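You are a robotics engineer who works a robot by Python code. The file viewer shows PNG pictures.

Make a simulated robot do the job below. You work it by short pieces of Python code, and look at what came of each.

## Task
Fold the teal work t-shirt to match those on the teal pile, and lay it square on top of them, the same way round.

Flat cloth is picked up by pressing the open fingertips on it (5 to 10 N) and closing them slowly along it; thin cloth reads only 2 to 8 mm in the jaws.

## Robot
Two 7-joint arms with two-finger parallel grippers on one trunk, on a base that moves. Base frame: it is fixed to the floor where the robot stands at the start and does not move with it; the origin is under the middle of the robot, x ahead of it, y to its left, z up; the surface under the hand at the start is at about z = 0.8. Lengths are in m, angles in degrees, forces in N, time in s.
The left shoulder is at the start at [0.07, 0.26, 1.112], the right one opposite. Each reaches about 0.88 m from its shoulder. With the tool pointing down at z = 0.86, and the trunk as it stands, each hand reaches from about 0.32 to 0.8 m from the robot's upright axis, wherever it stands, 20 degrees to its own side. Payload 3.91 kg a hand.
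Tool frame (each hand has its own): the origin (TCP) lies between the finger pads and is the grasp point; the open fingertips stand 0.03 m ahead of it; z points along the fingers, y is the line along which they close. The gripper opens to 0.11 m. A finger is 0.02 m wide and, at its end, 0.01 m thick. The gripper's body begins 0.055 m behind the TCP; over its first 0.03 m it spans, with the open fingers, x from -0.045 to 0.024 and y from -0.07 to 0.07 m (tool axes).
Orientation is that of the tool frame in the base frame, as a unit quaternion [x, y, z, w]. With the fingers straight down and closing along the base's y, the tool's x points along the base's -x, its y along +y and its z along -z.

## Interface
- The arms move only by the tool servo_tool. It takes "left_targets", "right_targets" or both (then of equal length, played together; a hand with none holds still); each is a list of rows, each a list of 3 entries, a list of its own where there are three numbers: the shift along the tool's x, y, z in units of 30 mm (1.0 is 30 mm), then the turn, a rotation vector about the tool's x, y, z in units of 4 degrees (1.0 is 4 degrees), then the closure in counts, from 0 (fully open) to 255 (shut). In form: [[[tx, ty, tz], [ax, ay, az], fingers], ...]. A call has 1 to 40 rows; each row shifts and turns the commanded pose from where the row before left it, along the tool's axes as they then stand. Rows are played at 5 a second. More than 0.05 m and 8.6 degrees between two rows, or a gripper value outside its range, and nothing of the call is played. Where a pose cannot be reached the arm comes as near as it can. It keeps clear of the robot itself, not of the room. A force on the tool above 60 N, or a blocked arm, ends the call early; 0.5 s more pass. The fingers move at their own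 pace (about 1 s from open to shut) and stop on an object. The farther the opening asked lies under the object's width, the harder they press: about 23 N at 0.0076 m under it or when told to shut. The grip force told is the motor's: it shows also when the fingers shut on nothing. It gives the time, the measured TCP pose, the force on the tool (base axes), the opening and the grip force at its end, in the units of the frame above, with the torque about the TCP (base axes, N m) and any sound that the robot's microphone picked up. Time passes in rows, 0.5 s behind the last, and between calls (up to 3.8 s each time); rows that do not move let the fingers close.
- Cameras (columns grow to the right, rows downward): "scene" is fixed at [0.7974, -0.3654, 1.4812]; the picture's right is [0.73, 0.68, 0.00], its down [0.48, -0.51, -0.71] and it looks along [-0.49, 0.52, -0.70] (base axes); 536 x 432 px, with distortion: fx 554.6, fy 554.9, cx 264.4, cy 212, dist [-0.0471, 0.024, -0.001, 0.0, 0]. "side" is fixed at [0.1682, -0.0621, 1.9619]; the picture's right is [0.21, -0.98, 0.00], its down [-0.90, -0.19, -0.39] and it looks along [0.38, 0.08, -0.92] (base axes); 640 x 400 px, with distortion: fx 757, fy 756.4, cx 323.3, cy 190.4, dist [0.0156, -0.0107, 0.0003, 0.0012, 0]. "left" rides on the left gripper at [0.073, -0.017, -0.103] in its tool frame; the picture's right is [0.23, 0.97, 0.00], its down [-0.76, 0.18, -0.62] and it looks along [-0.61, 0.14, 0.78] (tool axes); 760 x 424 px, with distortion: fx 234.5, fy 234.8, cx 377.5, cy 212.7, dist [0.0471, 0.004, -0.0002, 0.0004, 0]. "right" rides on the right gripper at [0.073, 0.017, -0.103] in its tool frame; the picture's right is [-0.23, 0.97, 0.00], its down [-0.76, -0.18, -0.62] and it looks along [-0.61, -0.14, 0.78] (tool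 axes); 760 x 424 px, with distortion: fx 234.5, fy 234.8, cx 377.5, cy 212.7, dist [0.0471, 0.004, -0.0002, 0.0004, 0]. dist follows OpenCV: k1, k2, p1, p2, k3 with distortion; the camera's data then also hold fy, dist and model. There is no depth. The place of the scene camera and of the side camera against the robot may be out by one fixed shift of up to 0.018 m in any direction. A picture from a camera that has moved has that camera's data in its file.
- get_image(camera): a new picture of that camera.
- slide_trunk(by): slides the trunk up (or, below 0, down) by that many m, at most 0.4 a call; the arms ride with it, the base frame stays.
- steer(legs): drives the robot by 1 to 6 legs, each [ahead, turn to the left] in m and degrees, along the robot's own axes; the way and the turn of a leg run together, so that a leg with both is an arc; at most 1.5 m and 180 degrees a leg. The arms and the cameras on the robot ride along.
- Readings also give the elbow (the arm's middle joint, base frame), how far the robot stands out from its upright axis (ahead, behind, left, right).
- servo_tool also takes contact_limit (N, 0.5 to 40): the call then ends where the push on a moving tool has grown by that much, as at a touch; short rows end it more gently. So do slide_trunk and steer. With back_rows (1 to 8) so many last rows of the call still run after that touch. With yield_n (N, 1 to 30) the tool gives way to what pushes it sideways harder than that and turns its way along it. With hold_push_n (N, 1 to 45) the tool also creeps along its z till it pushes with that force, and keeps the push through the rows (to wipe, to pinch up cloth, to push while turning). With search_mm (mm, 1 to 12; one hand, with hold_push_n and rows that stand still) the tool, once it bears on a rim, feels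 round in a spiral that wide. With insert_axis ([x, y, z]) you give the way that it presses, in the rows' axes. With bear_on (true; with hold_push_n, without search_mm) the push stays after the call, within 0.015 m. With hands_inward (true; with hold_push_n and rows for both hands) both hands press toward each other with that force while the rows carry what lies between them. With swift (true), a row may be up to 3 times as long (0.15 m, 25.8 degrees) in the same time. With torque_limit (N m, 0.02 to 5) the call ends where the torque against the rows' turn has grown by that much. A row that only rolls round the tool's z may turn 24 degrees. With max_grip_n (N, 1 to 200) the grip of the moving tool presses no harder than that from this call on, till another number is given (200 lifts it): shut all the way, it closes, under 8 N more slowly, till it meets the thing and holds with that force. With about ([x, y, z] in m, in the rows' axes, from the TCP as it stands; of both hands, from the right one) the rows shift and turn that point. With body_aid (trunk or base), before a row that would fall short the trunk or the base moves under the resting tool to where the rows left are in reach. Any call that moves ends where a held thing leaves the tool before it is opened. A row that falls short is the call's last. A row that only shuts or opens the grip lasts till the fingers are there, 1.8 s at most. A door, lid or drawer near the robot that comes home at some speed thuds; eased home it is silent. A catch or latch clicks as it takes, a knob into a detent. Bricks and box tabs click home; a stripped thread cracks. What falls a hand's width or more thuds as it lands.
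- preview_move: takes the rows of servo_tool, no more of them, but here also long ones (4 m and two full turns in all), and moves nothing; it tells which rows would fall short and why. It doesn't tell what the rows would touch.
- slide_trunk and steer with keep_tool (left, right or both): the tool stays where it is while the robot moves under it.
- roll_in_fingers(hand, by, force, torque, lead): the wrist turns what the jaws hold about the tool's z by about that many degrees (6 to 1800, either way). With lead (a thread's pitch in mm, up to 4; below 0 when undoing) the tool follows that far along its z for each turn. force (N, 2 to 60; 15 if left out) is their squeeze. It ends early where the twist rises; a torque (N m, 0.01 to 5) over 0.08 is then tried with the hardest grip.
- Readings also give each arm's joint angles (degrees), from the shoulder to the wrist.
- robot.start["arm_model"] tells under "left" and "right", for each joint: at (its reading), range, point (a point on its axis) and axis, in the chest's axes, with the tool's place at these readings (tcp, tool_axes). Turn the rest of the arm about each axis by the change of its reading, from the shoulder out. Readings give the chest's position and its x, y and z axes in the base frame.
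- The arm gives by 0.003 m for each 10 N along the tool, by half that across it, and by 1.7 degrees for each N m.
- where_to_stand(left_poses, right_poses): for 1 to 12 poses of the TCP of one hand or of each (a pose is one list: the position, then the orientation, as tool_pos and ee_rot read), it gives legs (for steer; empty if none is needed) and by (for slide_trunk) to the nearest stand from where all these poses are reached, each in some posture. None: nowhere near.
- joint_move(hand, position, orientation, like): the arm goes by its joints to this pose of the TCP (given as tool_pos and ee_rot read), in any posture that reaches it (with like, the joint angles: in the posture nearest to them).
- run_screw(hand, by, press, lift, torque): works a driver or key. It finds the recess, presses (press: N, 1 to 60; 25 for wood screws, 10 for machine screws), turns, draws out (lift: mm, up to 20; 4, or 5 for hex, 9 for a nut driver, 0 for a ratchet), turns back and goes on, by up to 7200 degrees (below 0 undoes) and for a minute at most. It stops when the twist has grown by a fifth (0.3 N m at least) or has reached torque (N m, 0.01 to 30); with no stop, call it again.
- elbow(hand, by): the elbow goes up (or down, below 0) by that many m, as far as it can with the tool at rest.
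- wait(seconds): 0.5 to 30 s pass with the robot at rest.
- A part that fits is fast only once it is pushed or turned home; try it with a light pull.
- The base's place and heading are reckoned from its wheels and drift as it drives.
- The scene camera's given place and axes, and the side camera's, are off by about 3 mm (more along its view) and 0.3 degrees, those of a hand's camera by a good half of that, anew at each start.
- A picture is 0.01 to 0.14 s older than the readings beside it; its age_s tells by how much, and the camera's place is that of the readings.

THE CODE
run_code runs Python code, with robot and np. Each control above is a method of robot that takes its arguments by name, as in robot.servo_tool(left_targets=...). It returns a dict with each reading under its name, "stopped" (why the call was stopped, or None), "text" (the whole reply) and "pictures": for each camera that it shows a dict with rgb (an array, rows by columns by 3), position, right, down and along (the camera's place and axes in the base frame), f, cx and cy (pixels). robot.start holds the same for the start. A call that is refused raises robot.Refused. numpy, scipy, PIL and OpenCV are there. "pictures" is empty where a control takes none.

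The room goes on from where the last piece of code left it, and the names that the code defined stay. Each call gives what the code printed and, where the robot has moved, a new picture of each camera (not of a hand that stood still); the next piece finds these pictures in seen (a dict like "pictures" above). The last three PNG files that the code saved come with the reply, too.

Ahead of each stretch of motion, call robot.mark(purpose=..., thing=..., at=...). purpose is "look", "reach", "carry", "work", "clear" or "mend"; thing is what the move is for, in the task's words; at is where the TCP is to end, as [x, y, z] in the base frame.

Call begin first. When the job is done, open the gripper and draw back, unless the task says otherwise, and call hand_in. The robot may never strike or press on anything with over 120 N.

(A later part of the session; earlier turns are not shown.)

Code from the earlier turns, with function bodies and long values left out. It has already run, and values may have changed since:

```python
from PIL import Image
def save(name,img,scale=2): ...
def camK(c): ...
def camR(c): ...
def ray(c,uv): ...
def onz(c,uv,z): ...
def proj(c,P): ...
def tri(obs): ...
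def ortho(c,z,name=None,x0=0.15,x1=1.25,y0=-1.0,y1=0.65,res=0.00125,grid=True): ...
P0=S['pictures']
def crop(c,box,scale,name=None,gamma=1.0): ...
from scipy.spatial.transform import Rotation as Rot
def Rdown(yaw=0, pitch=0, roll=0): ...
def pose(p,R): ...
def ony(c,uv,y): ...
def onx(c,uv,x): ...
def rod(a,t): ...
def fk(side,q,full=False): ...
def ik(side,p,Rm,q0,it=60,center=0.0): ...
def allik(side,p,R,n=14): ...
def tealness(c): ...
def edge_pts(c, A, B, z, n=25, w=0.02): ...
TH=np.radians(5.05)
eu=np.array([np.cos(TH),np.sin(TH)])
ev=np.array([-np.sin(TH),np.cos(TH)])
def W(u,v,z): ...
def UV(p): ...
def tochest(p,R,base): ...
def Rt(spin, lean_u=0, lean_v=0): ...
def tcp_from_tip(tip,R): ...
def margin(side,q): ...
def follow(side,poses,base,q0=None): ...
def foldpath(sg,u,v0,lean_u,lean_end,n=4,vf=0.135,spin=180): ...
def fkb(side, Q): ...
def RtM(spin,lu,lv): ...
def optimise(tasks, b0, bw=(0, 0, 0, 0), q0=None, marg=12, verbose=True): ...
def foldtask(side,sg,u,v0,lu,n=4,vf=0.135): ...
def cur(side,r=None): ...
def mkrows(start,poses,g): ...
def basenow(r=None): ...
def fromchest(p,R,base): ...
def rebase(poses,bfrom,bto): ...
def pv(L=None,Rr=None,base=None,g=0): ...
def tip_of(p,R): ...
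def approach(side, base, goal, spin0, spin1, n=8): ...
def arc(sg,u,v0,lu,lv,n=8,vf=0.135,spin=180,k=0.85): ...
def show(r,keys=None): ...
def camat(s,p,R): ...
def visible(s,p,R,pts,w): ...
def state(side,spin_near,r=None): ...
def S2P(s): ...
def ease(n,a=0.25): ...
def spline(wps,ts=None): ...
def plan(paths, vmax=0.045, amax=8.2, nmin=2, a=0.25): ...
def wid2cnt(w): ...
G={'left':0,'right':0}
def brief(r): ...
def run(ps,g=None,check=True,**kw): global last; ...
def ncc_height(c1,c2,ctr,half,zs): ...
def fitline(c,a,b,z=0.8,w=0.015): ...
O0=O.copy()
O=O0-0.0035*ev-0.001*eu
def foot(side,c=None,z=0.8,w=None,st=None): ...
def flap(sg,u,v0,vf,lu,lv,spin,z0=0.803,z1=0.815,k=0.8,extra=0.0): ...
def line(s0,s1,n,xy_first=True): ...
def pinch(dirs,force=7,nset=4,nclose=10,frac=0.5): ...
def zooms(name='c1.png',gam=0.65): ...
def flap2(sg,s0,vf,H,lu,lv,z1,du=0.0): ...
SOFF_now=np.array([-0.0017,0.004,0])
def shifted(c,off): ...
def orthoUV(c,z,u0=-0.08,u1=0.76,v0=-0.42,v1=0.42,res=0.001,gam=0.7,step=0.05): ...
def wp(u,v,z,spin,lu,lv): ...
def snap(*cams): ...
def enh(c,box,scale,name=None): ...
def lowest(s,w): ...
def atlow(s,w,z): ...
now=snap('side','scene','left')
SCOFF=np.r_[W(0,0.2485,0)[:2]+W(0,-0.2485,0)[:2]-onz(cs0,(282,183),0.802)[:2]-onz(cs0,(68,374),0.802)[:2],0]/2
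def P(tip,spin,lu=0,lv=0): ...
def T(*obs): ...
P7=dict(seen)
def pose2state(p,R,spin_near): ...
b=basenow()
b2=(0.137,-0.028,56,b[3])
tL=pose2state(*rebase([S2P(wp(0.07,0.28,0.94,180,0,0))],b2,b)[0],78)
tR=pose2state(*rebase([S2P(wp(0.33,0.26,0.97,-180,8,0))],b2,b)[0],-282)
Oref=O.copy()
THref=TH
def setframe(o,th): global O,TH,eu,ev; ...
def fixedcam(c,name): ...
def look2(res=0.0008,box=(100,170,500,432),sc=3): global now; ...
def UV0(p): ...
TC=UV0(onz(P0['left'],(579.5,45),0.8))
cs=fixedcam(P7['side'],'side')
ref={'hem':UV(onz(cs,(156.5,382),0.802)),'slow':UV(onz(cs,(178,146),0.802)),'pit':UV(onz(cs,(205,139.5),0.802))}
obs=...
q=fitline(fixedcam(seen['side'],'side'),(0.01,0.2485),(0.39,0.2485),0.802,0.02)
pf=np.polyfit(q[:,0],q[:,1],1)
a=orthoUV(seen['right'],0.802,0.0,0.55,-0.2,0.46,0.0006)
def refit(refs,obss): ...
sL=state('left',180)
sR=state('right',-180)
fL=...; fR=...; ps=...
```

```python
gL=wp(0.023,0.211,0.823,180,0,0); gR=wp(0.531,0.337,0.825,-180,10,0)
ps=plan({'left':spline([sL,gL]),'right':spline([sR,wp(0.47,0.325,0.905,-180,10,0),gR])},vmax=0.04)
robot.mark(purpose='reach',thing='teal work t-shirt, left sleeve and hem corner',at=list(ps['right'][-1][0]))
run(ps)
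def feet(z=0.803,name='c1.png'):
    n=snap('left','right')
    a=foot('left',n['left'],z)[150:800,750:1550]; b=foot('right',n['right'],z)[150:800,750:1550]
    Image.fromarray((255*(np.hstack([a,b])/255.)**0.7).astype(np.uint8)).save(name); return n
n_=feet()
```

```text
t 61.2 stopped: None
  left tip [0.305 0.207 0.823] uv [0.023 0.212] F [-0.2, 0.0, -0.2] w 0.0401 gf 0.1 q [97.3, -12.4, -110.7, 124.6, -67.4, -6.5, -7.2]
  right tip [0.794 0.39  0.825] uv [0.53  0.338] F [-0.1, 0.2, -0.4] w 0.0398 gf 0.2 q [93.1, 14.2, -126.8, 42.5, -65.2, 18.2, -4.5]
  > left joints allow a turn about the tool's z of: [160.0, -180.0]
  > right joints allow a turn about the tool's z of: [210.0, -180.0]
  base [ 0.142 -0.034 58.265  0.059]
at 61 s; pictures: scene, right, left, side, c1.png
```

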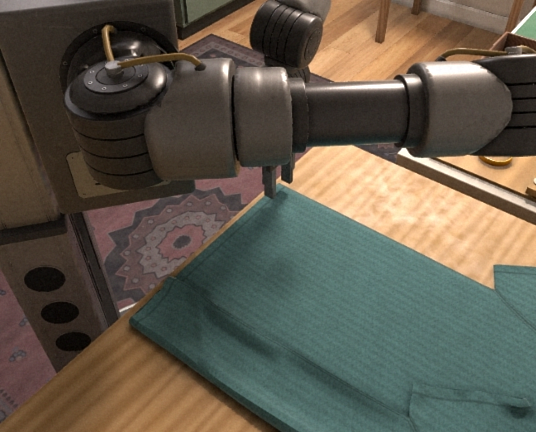

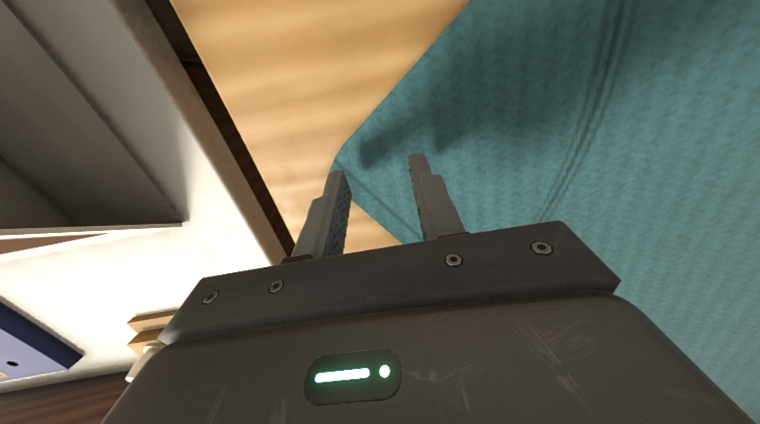

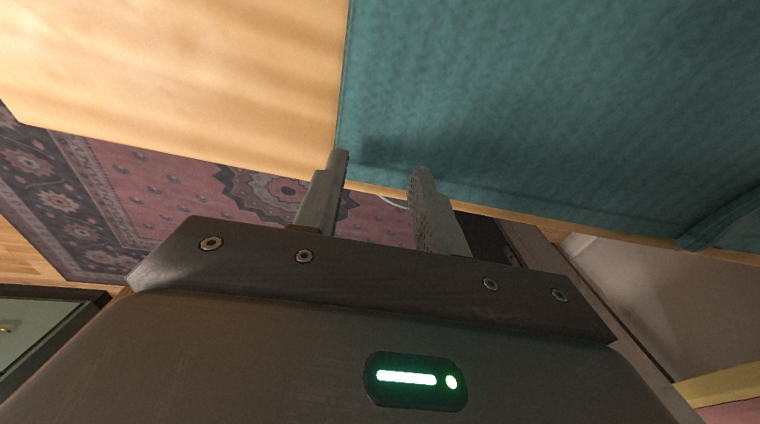

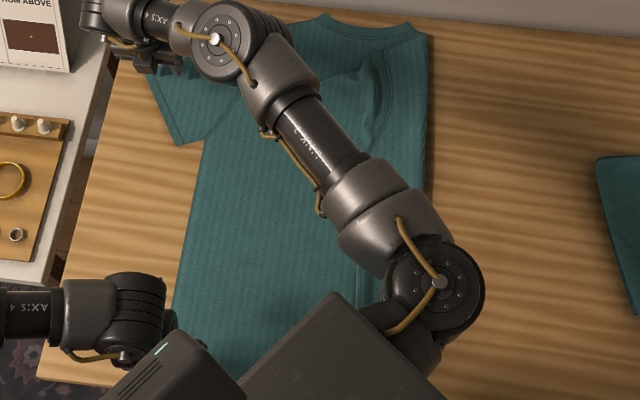

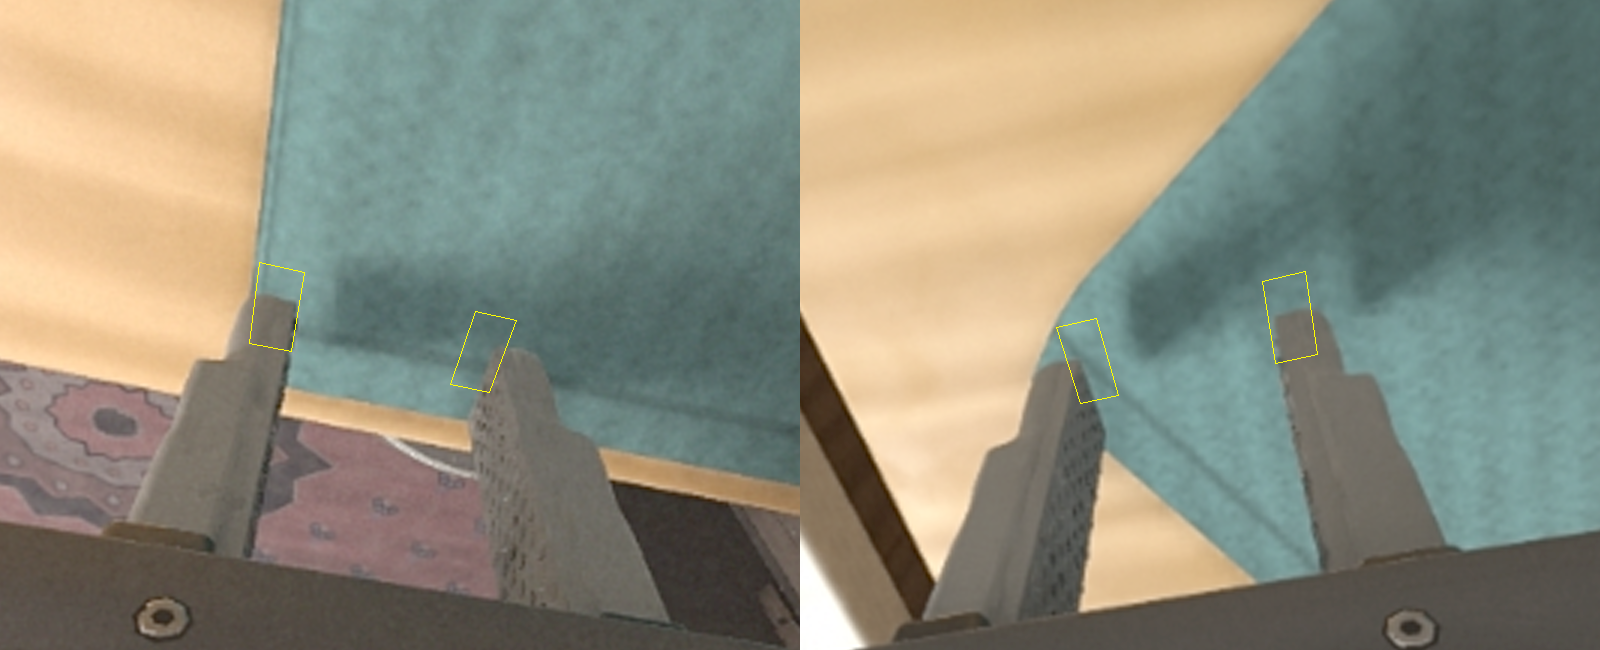

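```python
def pinch(dirs,force=7,nset=3,step=0.006,frac=0.5,wend=0.005):
    ps={};g={}
    w=max(0.11*(1-G[s]/255) for s in dirs); n=int(np.ceil((w-0.013)/step))
    for s,d in dirs.items():
        p,R=cur(s); w=0.11*(1-G[s]/255); d=np.r_[d,0]
        ws=[w]*nset+list(np.linspace(w,0.013,n+1)[1:])+[0,0]
        ps[s]=[(p+d*frac*(w-max(x,wend)),R) for x in ws]; g[s]=[wid2cnt(x) for x in ws]
    return run(ps,g,hold_push_n=force)
sL=state('left',180); sR=state('right',-180)
gL=wp(0.023,0.2095,0.8035,180,0,0); gR=wp(0.531,0.337,0.805,-180,10,0)
run({'left':line(sL,gL,4),'right':line(sR,gR,4)})
robot.mark(purpose='work',thing='teal work t-shirt, pinch the left side',at=list(cur('right')[0]-np.r_[ev*0.018,0]))
pinch({'left':-ev,'right':-ev})
```

```text
t 62.4 stopped: None
  left tip [0.304 0.204 0.803] uv [0.022 0.209] F [-0.2, 0.0, 0.6] w 0.0401 gf 0.2 q [94.7, -13.4, -113.0, 122.7, -67.3, -8.6, -8.1]
  right tip [0.794 0.389 0.805] uv [0.53  0.337] F [0.3, 0.2, 0.1] w 0.0398 gf 0.2 q [91.0, 13.5, -127.4, 40.9, -63.7, 17.8, -4.9]
  > left joints allow a turn about the tool's z of: [160.0, -180.0]
  > right joints allow a turn about the tool's z of: [210.0, -180.0]
  base [ 0.141 -0.034 58.265  0.059]
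t 64.9 stopped: None
  left tip [0.305 0.188 0.803] uv [0.022 0.193] F [0.8, 1.5, 5.3] w 0.0065 gf 6.4 q [94.3, -15.8, -112.5, 122.6, -67.8, -8.9, -5.6]
  right tip [0.797 0.373 0.804] uv [0.532 0.321] F [-0.1, 1.8, 6.6] w 0.0044 gf 6.3 q [91.9, 18.2, -124.9, 48.4, -63.2, 13.4, -3.1]
  > left joints allow a turn about the tool's z of: [160.0, -180.0]
  > right joints allow a turn about the tool's z of: [200.0, -180.0]
  base [ 0.141 -0.035 58.27   0.059]
at 65 s; pictures: scene, right, left, side
```

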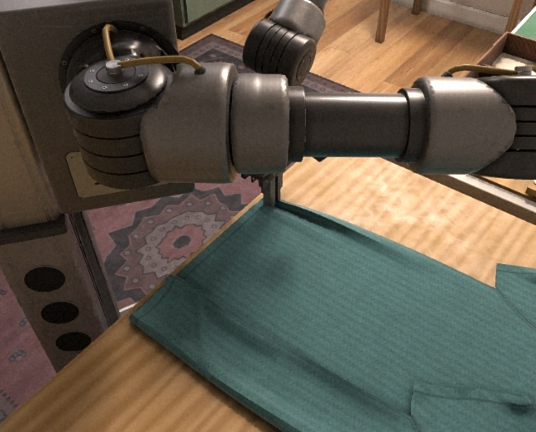

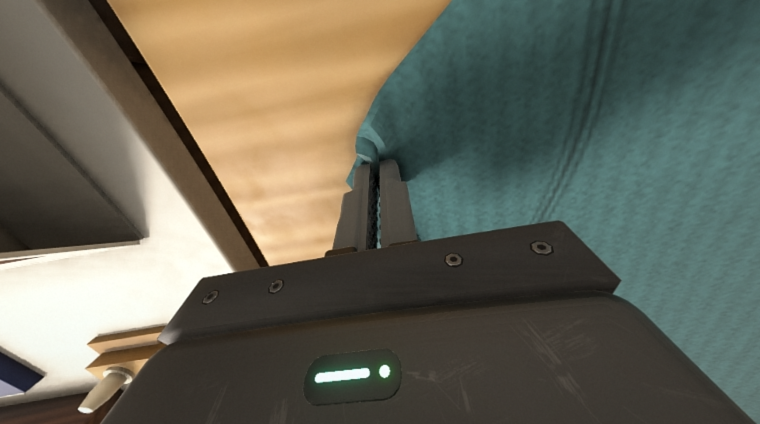

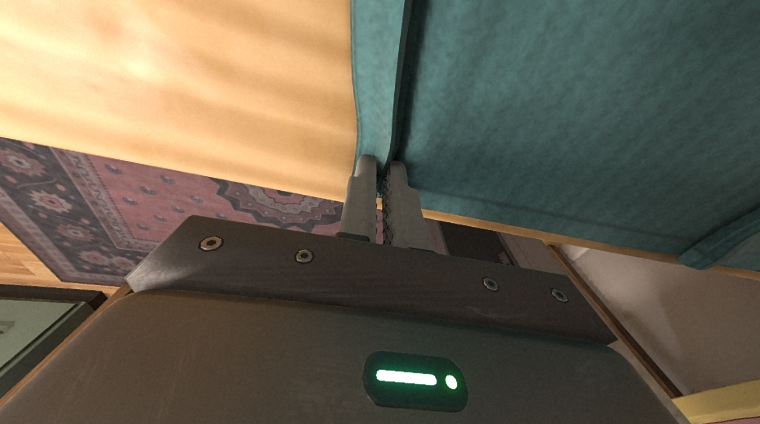

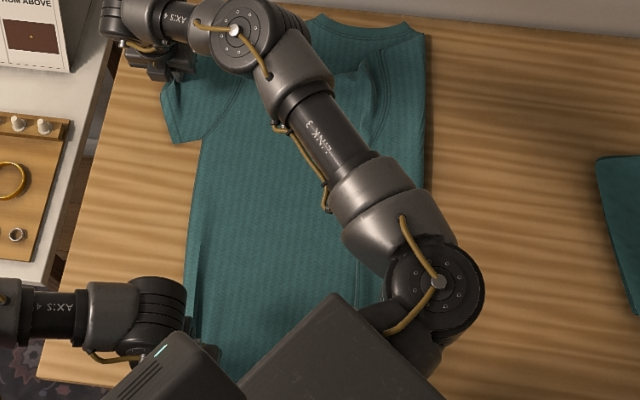

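```python
fL=flap2(1,state('left',180),0.157,0.042,[0,0,0],[0,0,0],0.817,0.003)
fR=flap2(1,state('right',-180),0.166,0.122,[8,5,5],[12,28,42],0.822,0.008)
ps=plan({'left':fL,'right':fR},vmax=0.034)
for s in ps: ps[s]=[cur(s)]+ps[s]
print(len(ps['left']))
robot.mark(purpose='work',thing='teal work t-shirt, fold the left side in',at=list(ps['right'][-1][0]))
if run(ps): look2()
```

```text
20
NOT RUN: left hand would fall short: row 17 (row 17: joint 2, 5 at its end (1 is at the shoulder); short by 0.007 m and 0.0 degrees; the last pose is in reach with the trunk moved by 0.05 m; with body_aid the robot looks for a place from which the rows are in reach)
at 65 s; pictures: scene, side
```

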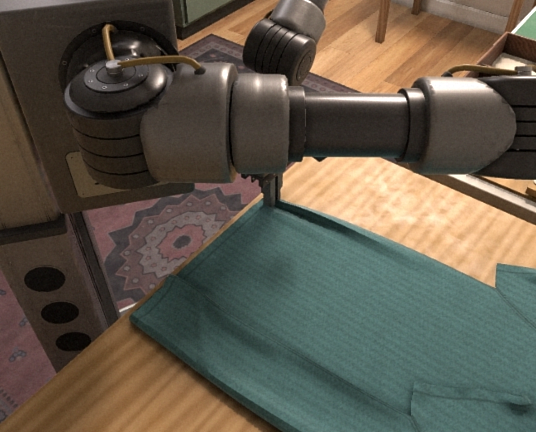

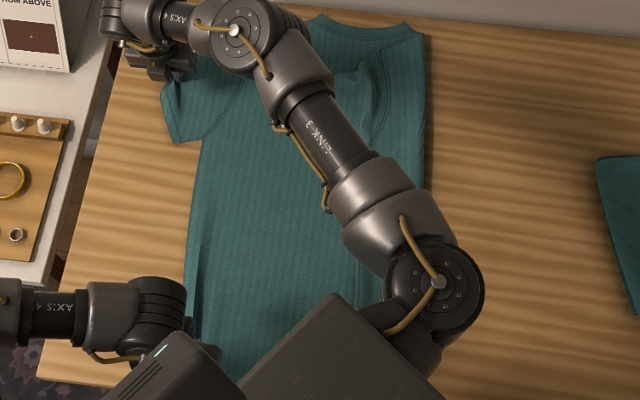

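```python
fL=flap2(1,state('left',180),0.157,0.042,[0,0,0],[-2,-5,-6],0.817,0.003)
ps=plan({'left':fL,'right':fR},vmax=0.034)
for s in ps: ps[s]=[cur(s)]+ps[s]
if run(ps): look2()
```

```text
t 70.0 stopped: None
  left tip [0.318 0.115 0.815] uv [0.026 0.119] F [0.2, 0.2, 1.1] w 0.0062 gf 5.9 q [92.8, -21.7, -108.2, 121.8, -66.1, -7.7, -0.8]
  right tip [0.841 0.065 0.821] uv [0.54 0.01] F [0.4, 0.2, -0.3] w 0.0042 gf 6.6 q [95.8, 93.3, -125.3, 102.7, -22.6, 9.7, -27.8]
  > left joints allow a turn about the tool's z of: [170.0, -170.0]
  > right joints allow a turn about the tool's z of: [200.0, -140.0]
  base [ 0.142 -0.034 58.265  0.06 ]
at 70 s; pictures: scene, right, left, side, c1.png, c2.png
```

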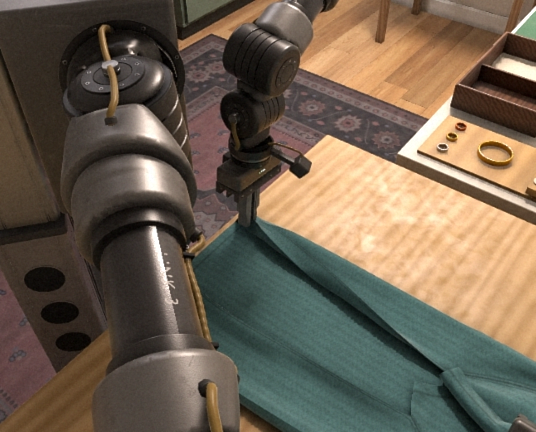

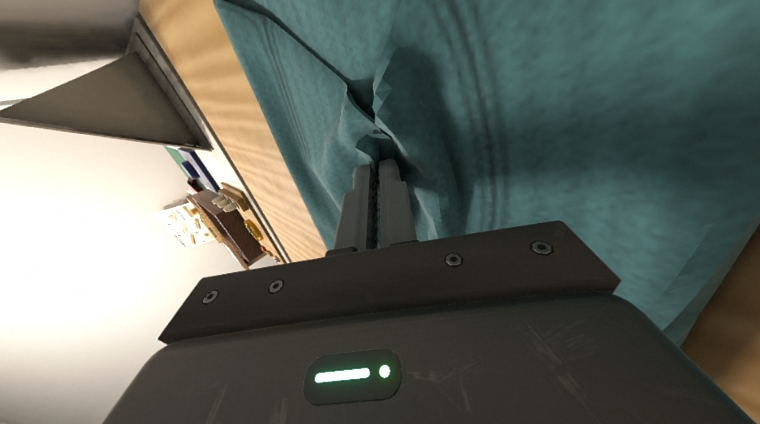

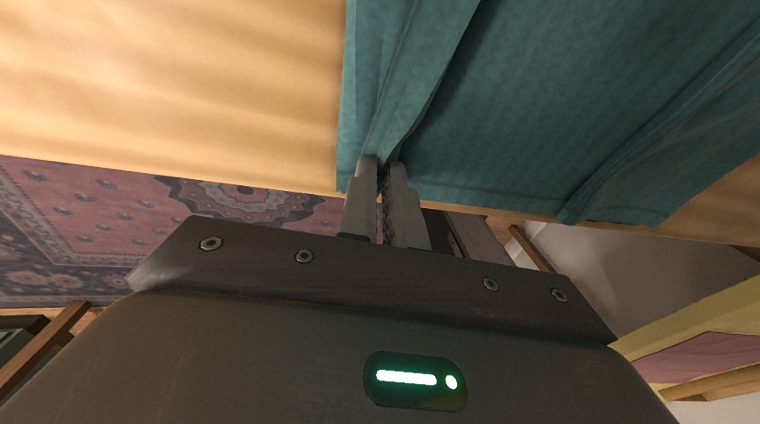

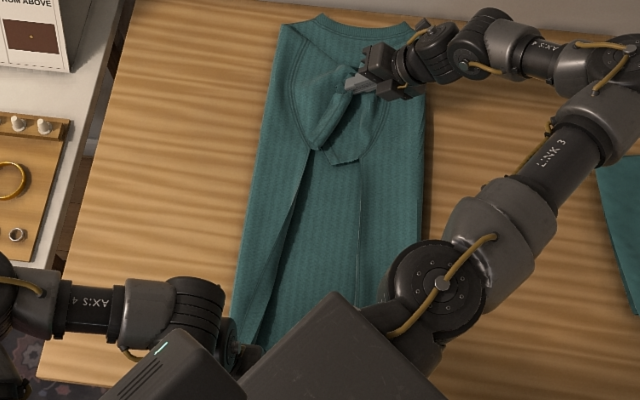

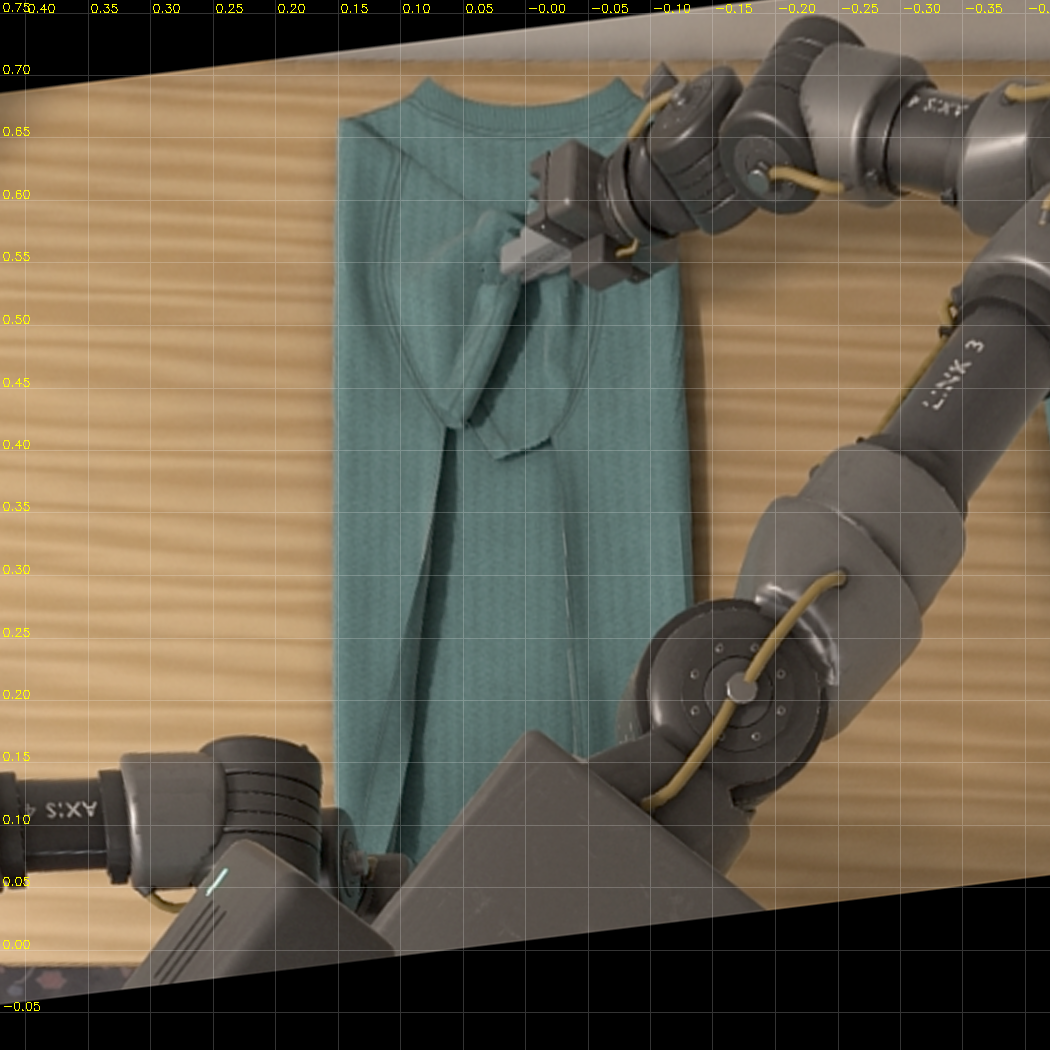

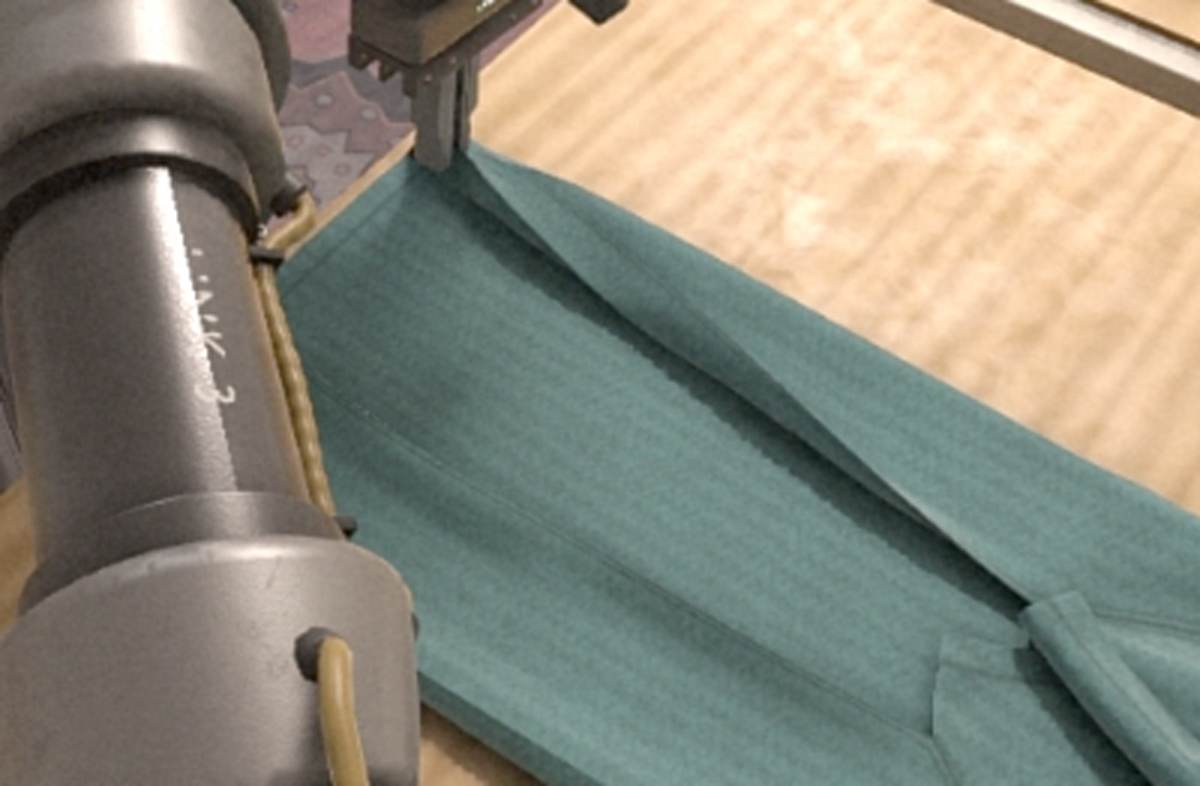

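```python
P8=dict(seen)
print('left fold',[UV(onz(seen['left'],uv,0.808)) for uv in [(346,3),(341,90),(336,140),(336,190)]],'right corner',UV(onz(seen['left'],(661,226),0.806)))
print('far cam fold',[UV(onz(seen['right'],uv,0.808)) for uv in [(215,2),(262,110),(300,195),(326,250)]])
enh(seen['right'],(200,0,520,250),4,'c1.png')
enh(seen['side'],(250,10,440,190),6,'c2.png')
enh(seen['scene'],(380,320,536,432),8,'c3.png')
```

```text
left fold [array([0.101, 0.149]), array([0.068, 0.147]), array([0.041, 0.147]), array([0.005, 0.143])] right corner [ 0.009 -0.153]
far cam fold [array([0.658, 0.163]), array([0.581, 0.171]), array([0.48 , 0.176]), array([0.386, 0.174])]
at 70 s; pictures: c1.png, c2.png, c3.png
```

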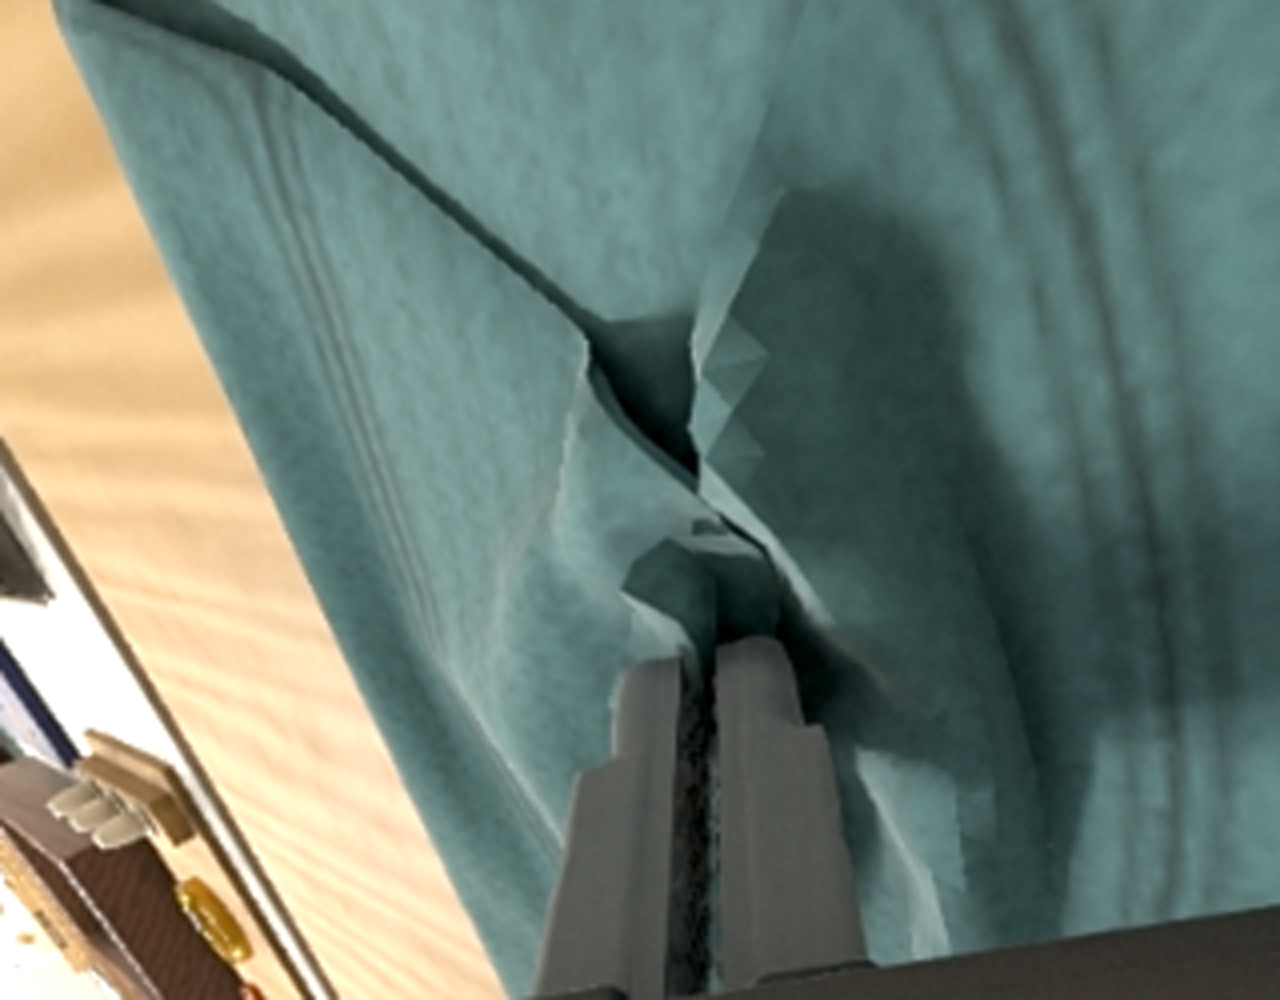

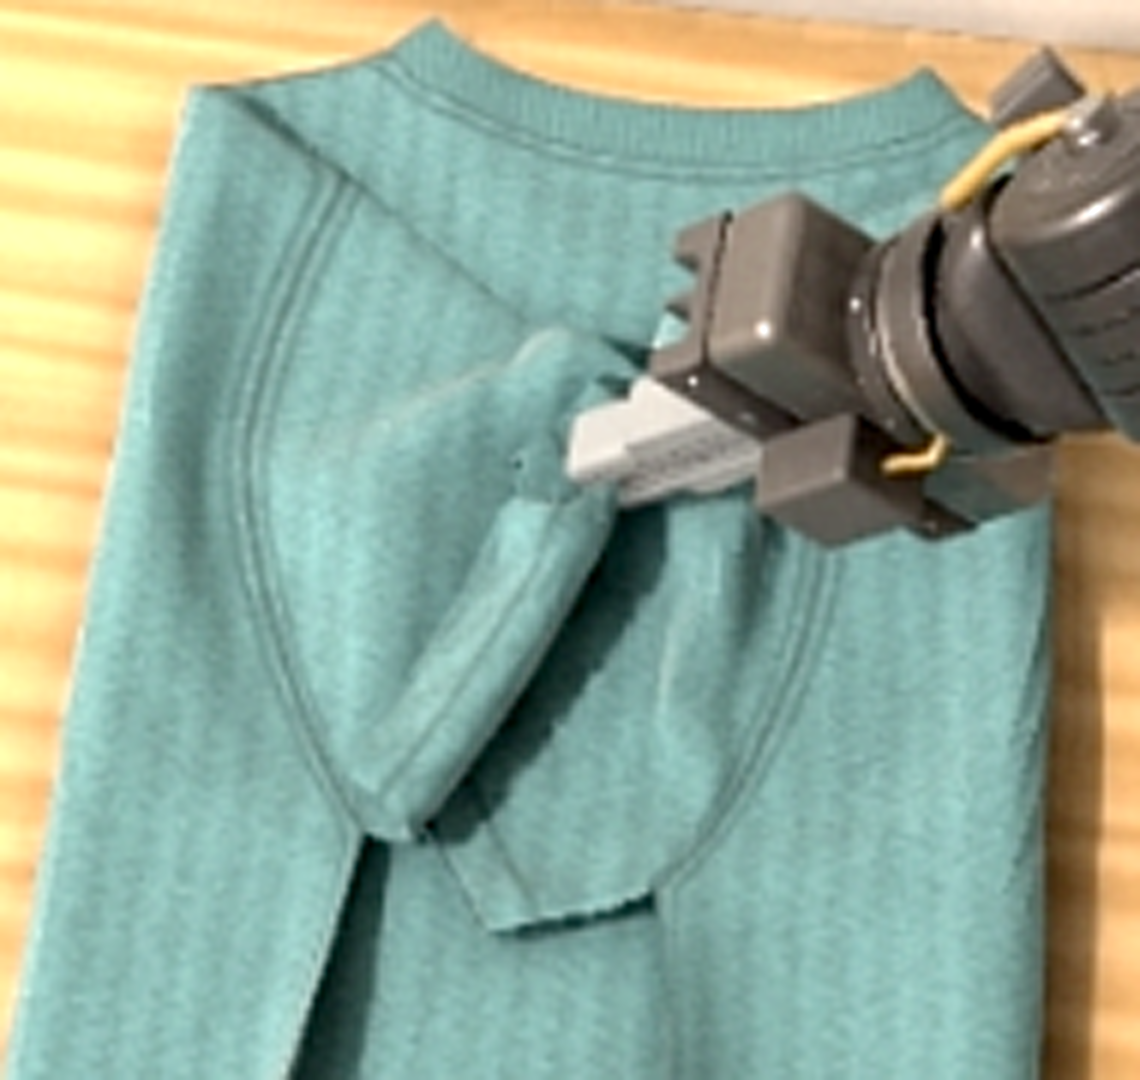

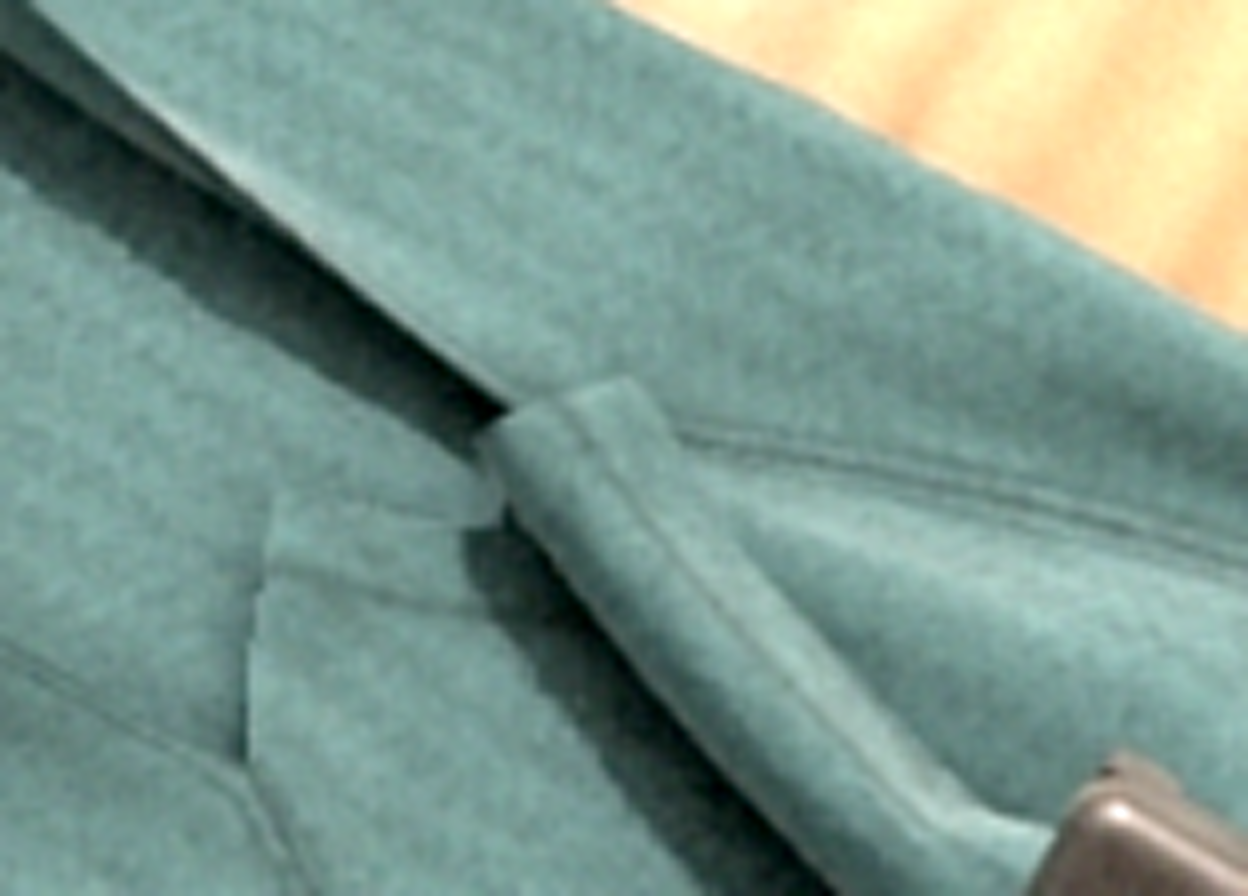

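```python
sL=state('left',180); sR=state('right',-180)
L=[wp(0.026,0.119,0.817,180,0,-6),wp(0.026,0.118,0.817,180,0,-6)]
Rr=[wp(0.538,0.003,0.826,-180,5,42),wp(0.536,-0.004,0.830,-180,5,42)]
g=[255]*2
for t in np.linspace(0,1,5)[1:]:
    w=0.015+0.035*(t-0.25)/0.75
    L.append(wp(0.026,0.118-0.016*t,0.817+0.016*t,180,0,-6-6*t)); Rr.append(wp(0.536,-0.004-0.02*t,0.830+0.02*t,-180,5,42-4*t)); g.append(wid2cnt(w))
aL=atlow(wp(0.06,0.112,0.81,180,0,-12),0.05,0.828)
aR=atlow(wp(0.50,0.075,0.81,-114,-2,-5),0.055,0.842)
q=plan({'left':spline([L[-1],wp(0.04,0.108,0.842,180,0,-12),aL]),'right':spline([Rr[-1],wp(0.525,0.0,0.868,-160,3,22),aR])})
n=len(q['left'])
robot.mark(purpose='clear',thing='teal work t-shirt, left side',at=list(q['right'][-1][0]))
if run({'left':[S2P(s) for s in L]+q['left'],'right':[S2P(s) for s in Rr]+q['right']},{'left':g+[g[-1]]*n,'right':g+[wid2cnt(0.055)]*n}): look2(box=(200,170,536,432),sc=4)
```

```text
t 74.2 stopped: None
  left tip [0.353 0.113 0.835] uv [0.06  0.113] F [0.1, 0.1, -0.1] w 0.0503 gf 0.0 q [92.9, -17.7, -104.2, 116.6, -63.3, -2.6, -8.8]
  right tip [0.794 0.126 0.842] uv [0.5   0.076] F [0.3, 0.0, 0.1] w 0.0547 gf 0.1 q [103.5, 55.2, -121.5, 93.9, -74.2, 8.6, -67.2]
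  > left joints allow a turn about the tool's z of: [160.0, -180.0]
  > right joints allow a turn about the tool's z of: [240.0, -110.0]
  base [ 0.142 -0.034 58.265  0.06 ]
at 74 s; pictures: scene, right, left, side, c1.png, c2.png
```

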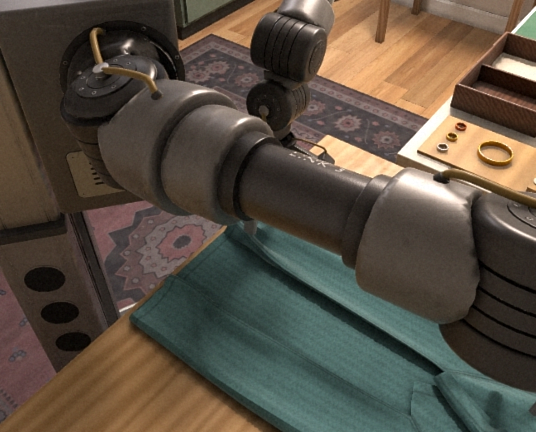

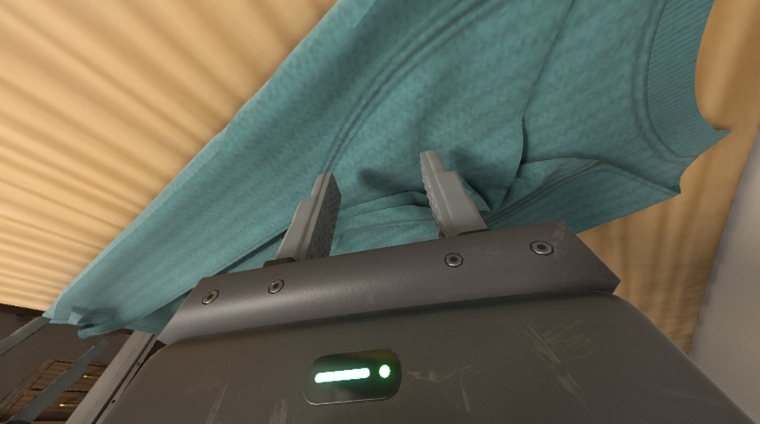

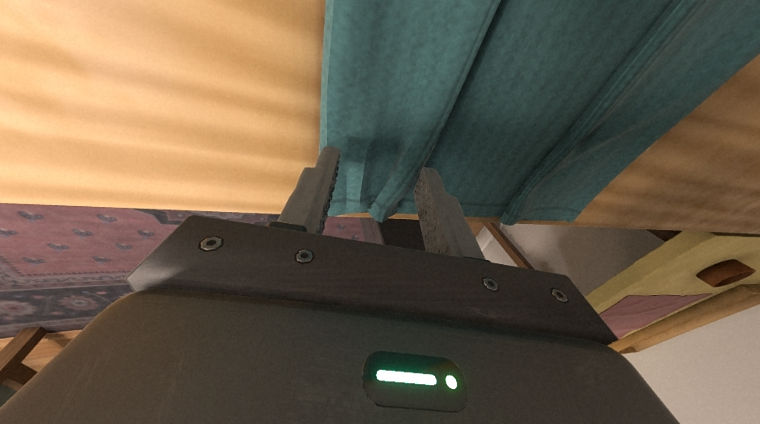

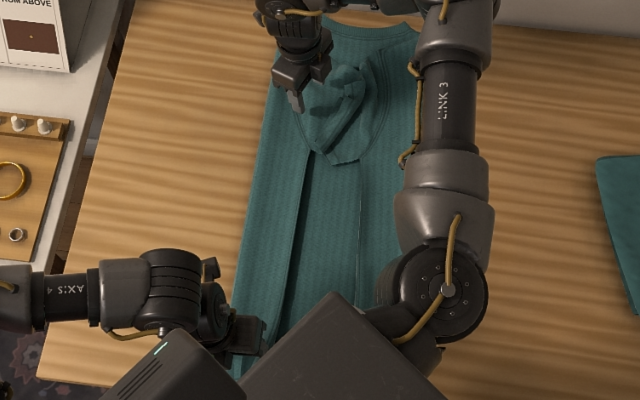

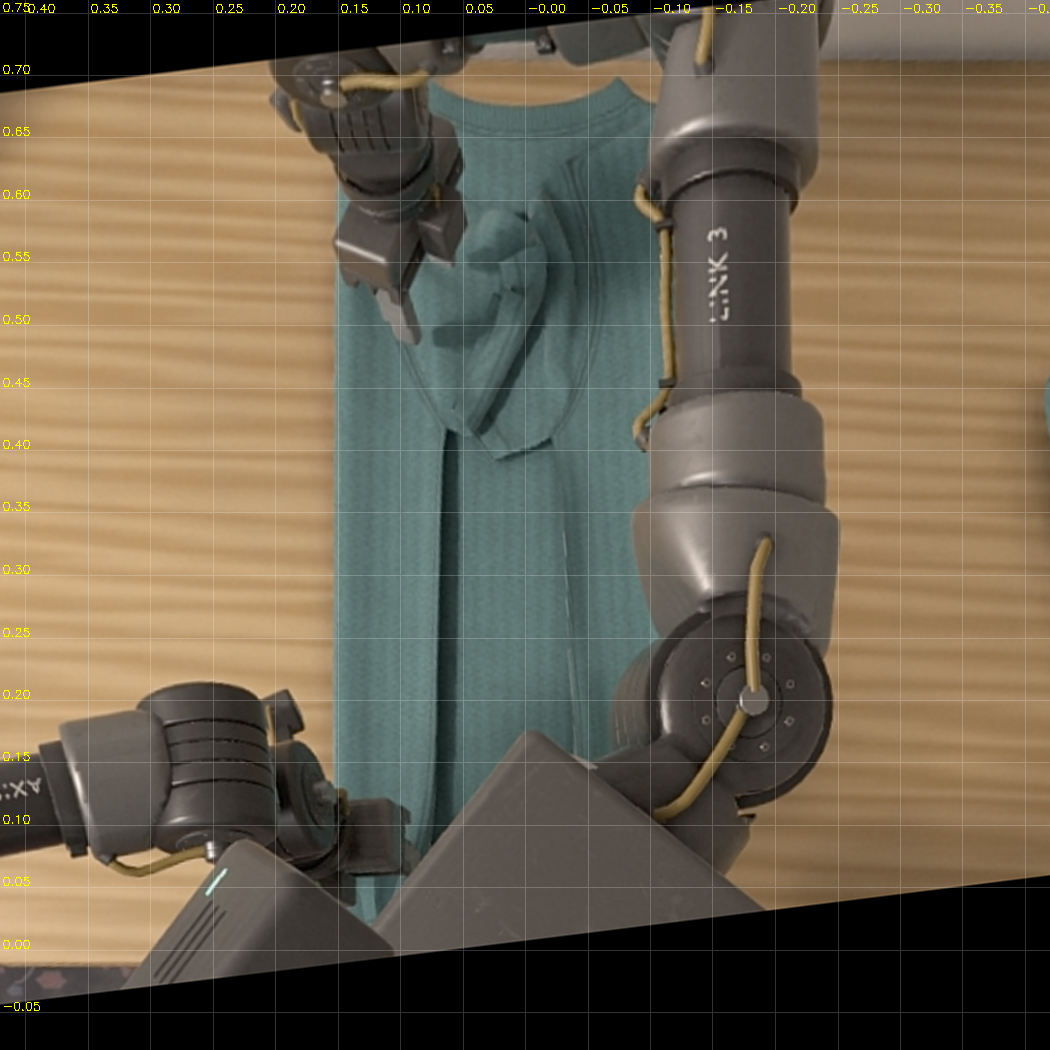

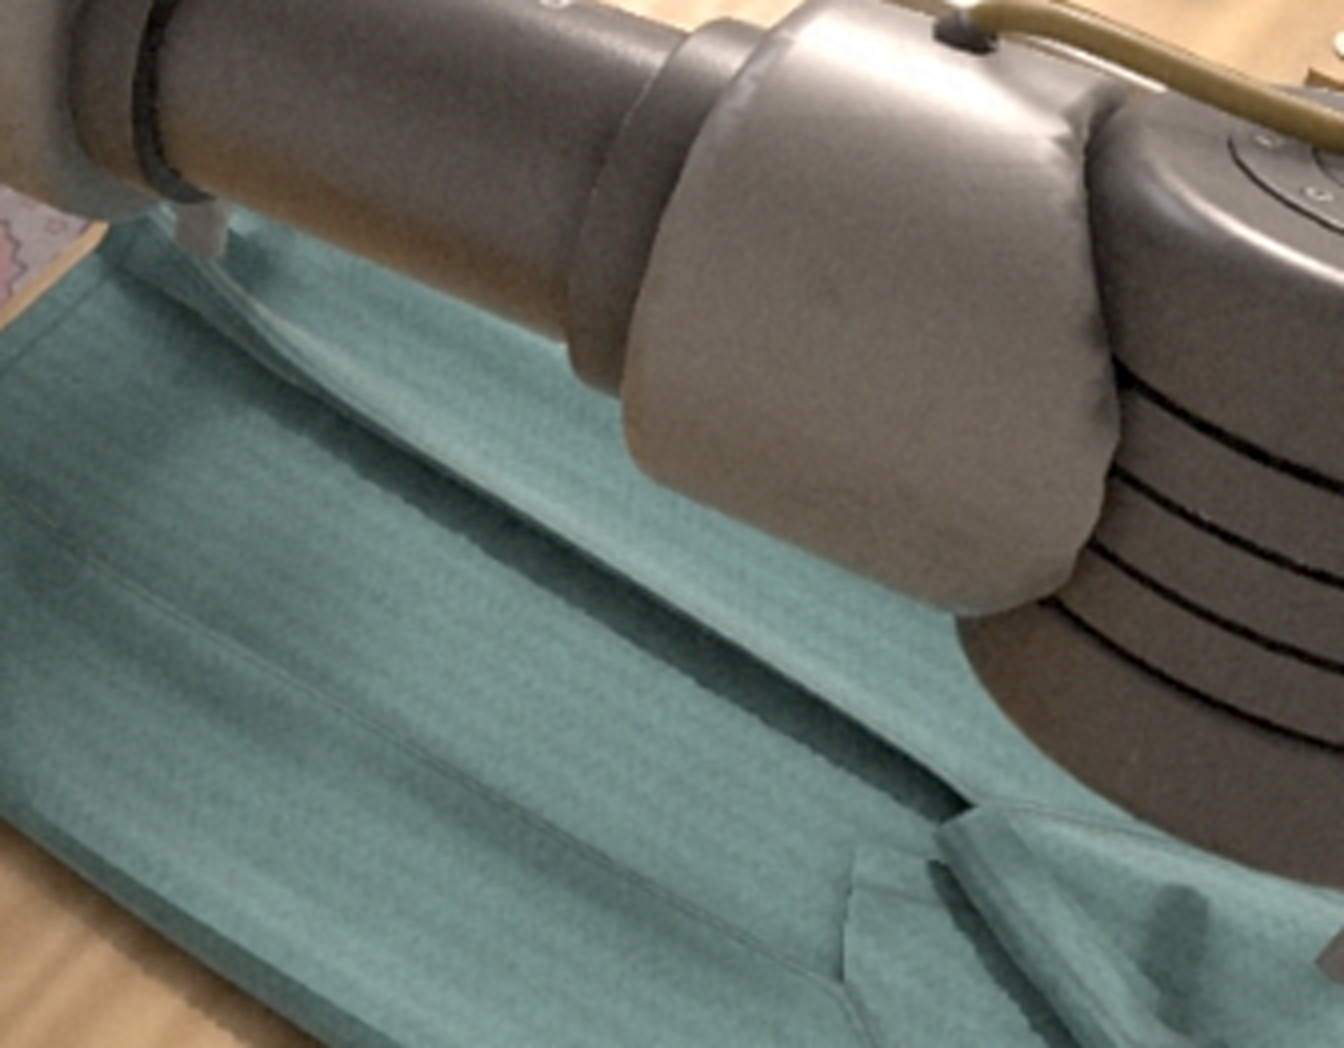

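```python
sL=state('left',180); sR=state('right',-114)
fL=spline([sL,atlow(wp(0.04,0.106,0.81,180,0,-13),0.05,0.8185),atlow(wp(0.03,0.08,0.81,180,0,-17),0.05,0.816),atlow(wp(0.03,0.025,0.81,180,0,-27),0.05,0.8165)],[0,0.25,0.5,1])
fR=spline([sR,atlow(wp(0.503,0.056,0.81,-114,-2,-5),0.055,0.8215),atlow(wp(0.497,0.015,0.81,-114,-2,-5),0.055,0.821),atlow(wp(0.49,-0.015,0.81,-114,-2,-3),0.055,0.825),atlow(wp(0.485,-0.06,0.81,-114,-2,0),0.055,0.824)],[0,0.25,0.5,0.7,1])
ps=plan({'left':fL,'right':fR},vmax=0.013); print(len(ps['left']))
robot.mark(purpose='work',thing='teal work t-shirt, smooth the left flap',at=list(ps['right'][-1][0]))
if run(ps): look2(box=(200,170,536,432),sc=4)
```

```text
18
t 78.3 stopped: None
  left tip [0.332 0.022 0.833] uv [0.03  0.025] F [-0.2, -0.1, -0.2] w 0.0503 gf 0.1 q [83.7, -18.2, -104.0, 119.9, -55.4, -7.9, -8.4]
  right tip [ 0.795 -0.011  0.826] uv [ 0.485 -0.061] F [0.3, 0.0, -0.2] w 0.0547 gf 0.1 q [106.2, 80.8, -121.5, 109.5, -74.7, -1.2, -76.7]
  > left joints allow a turn about the tool's z of: [90.0, -180.0]
  > right joints allow a turn about the tool's z of: [250.0, -90.0]
  base [ 0.142 -0.035 58.265  0.061]
at 78 s; pictures: scene, right, left, side, c1.png, c2.png
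```

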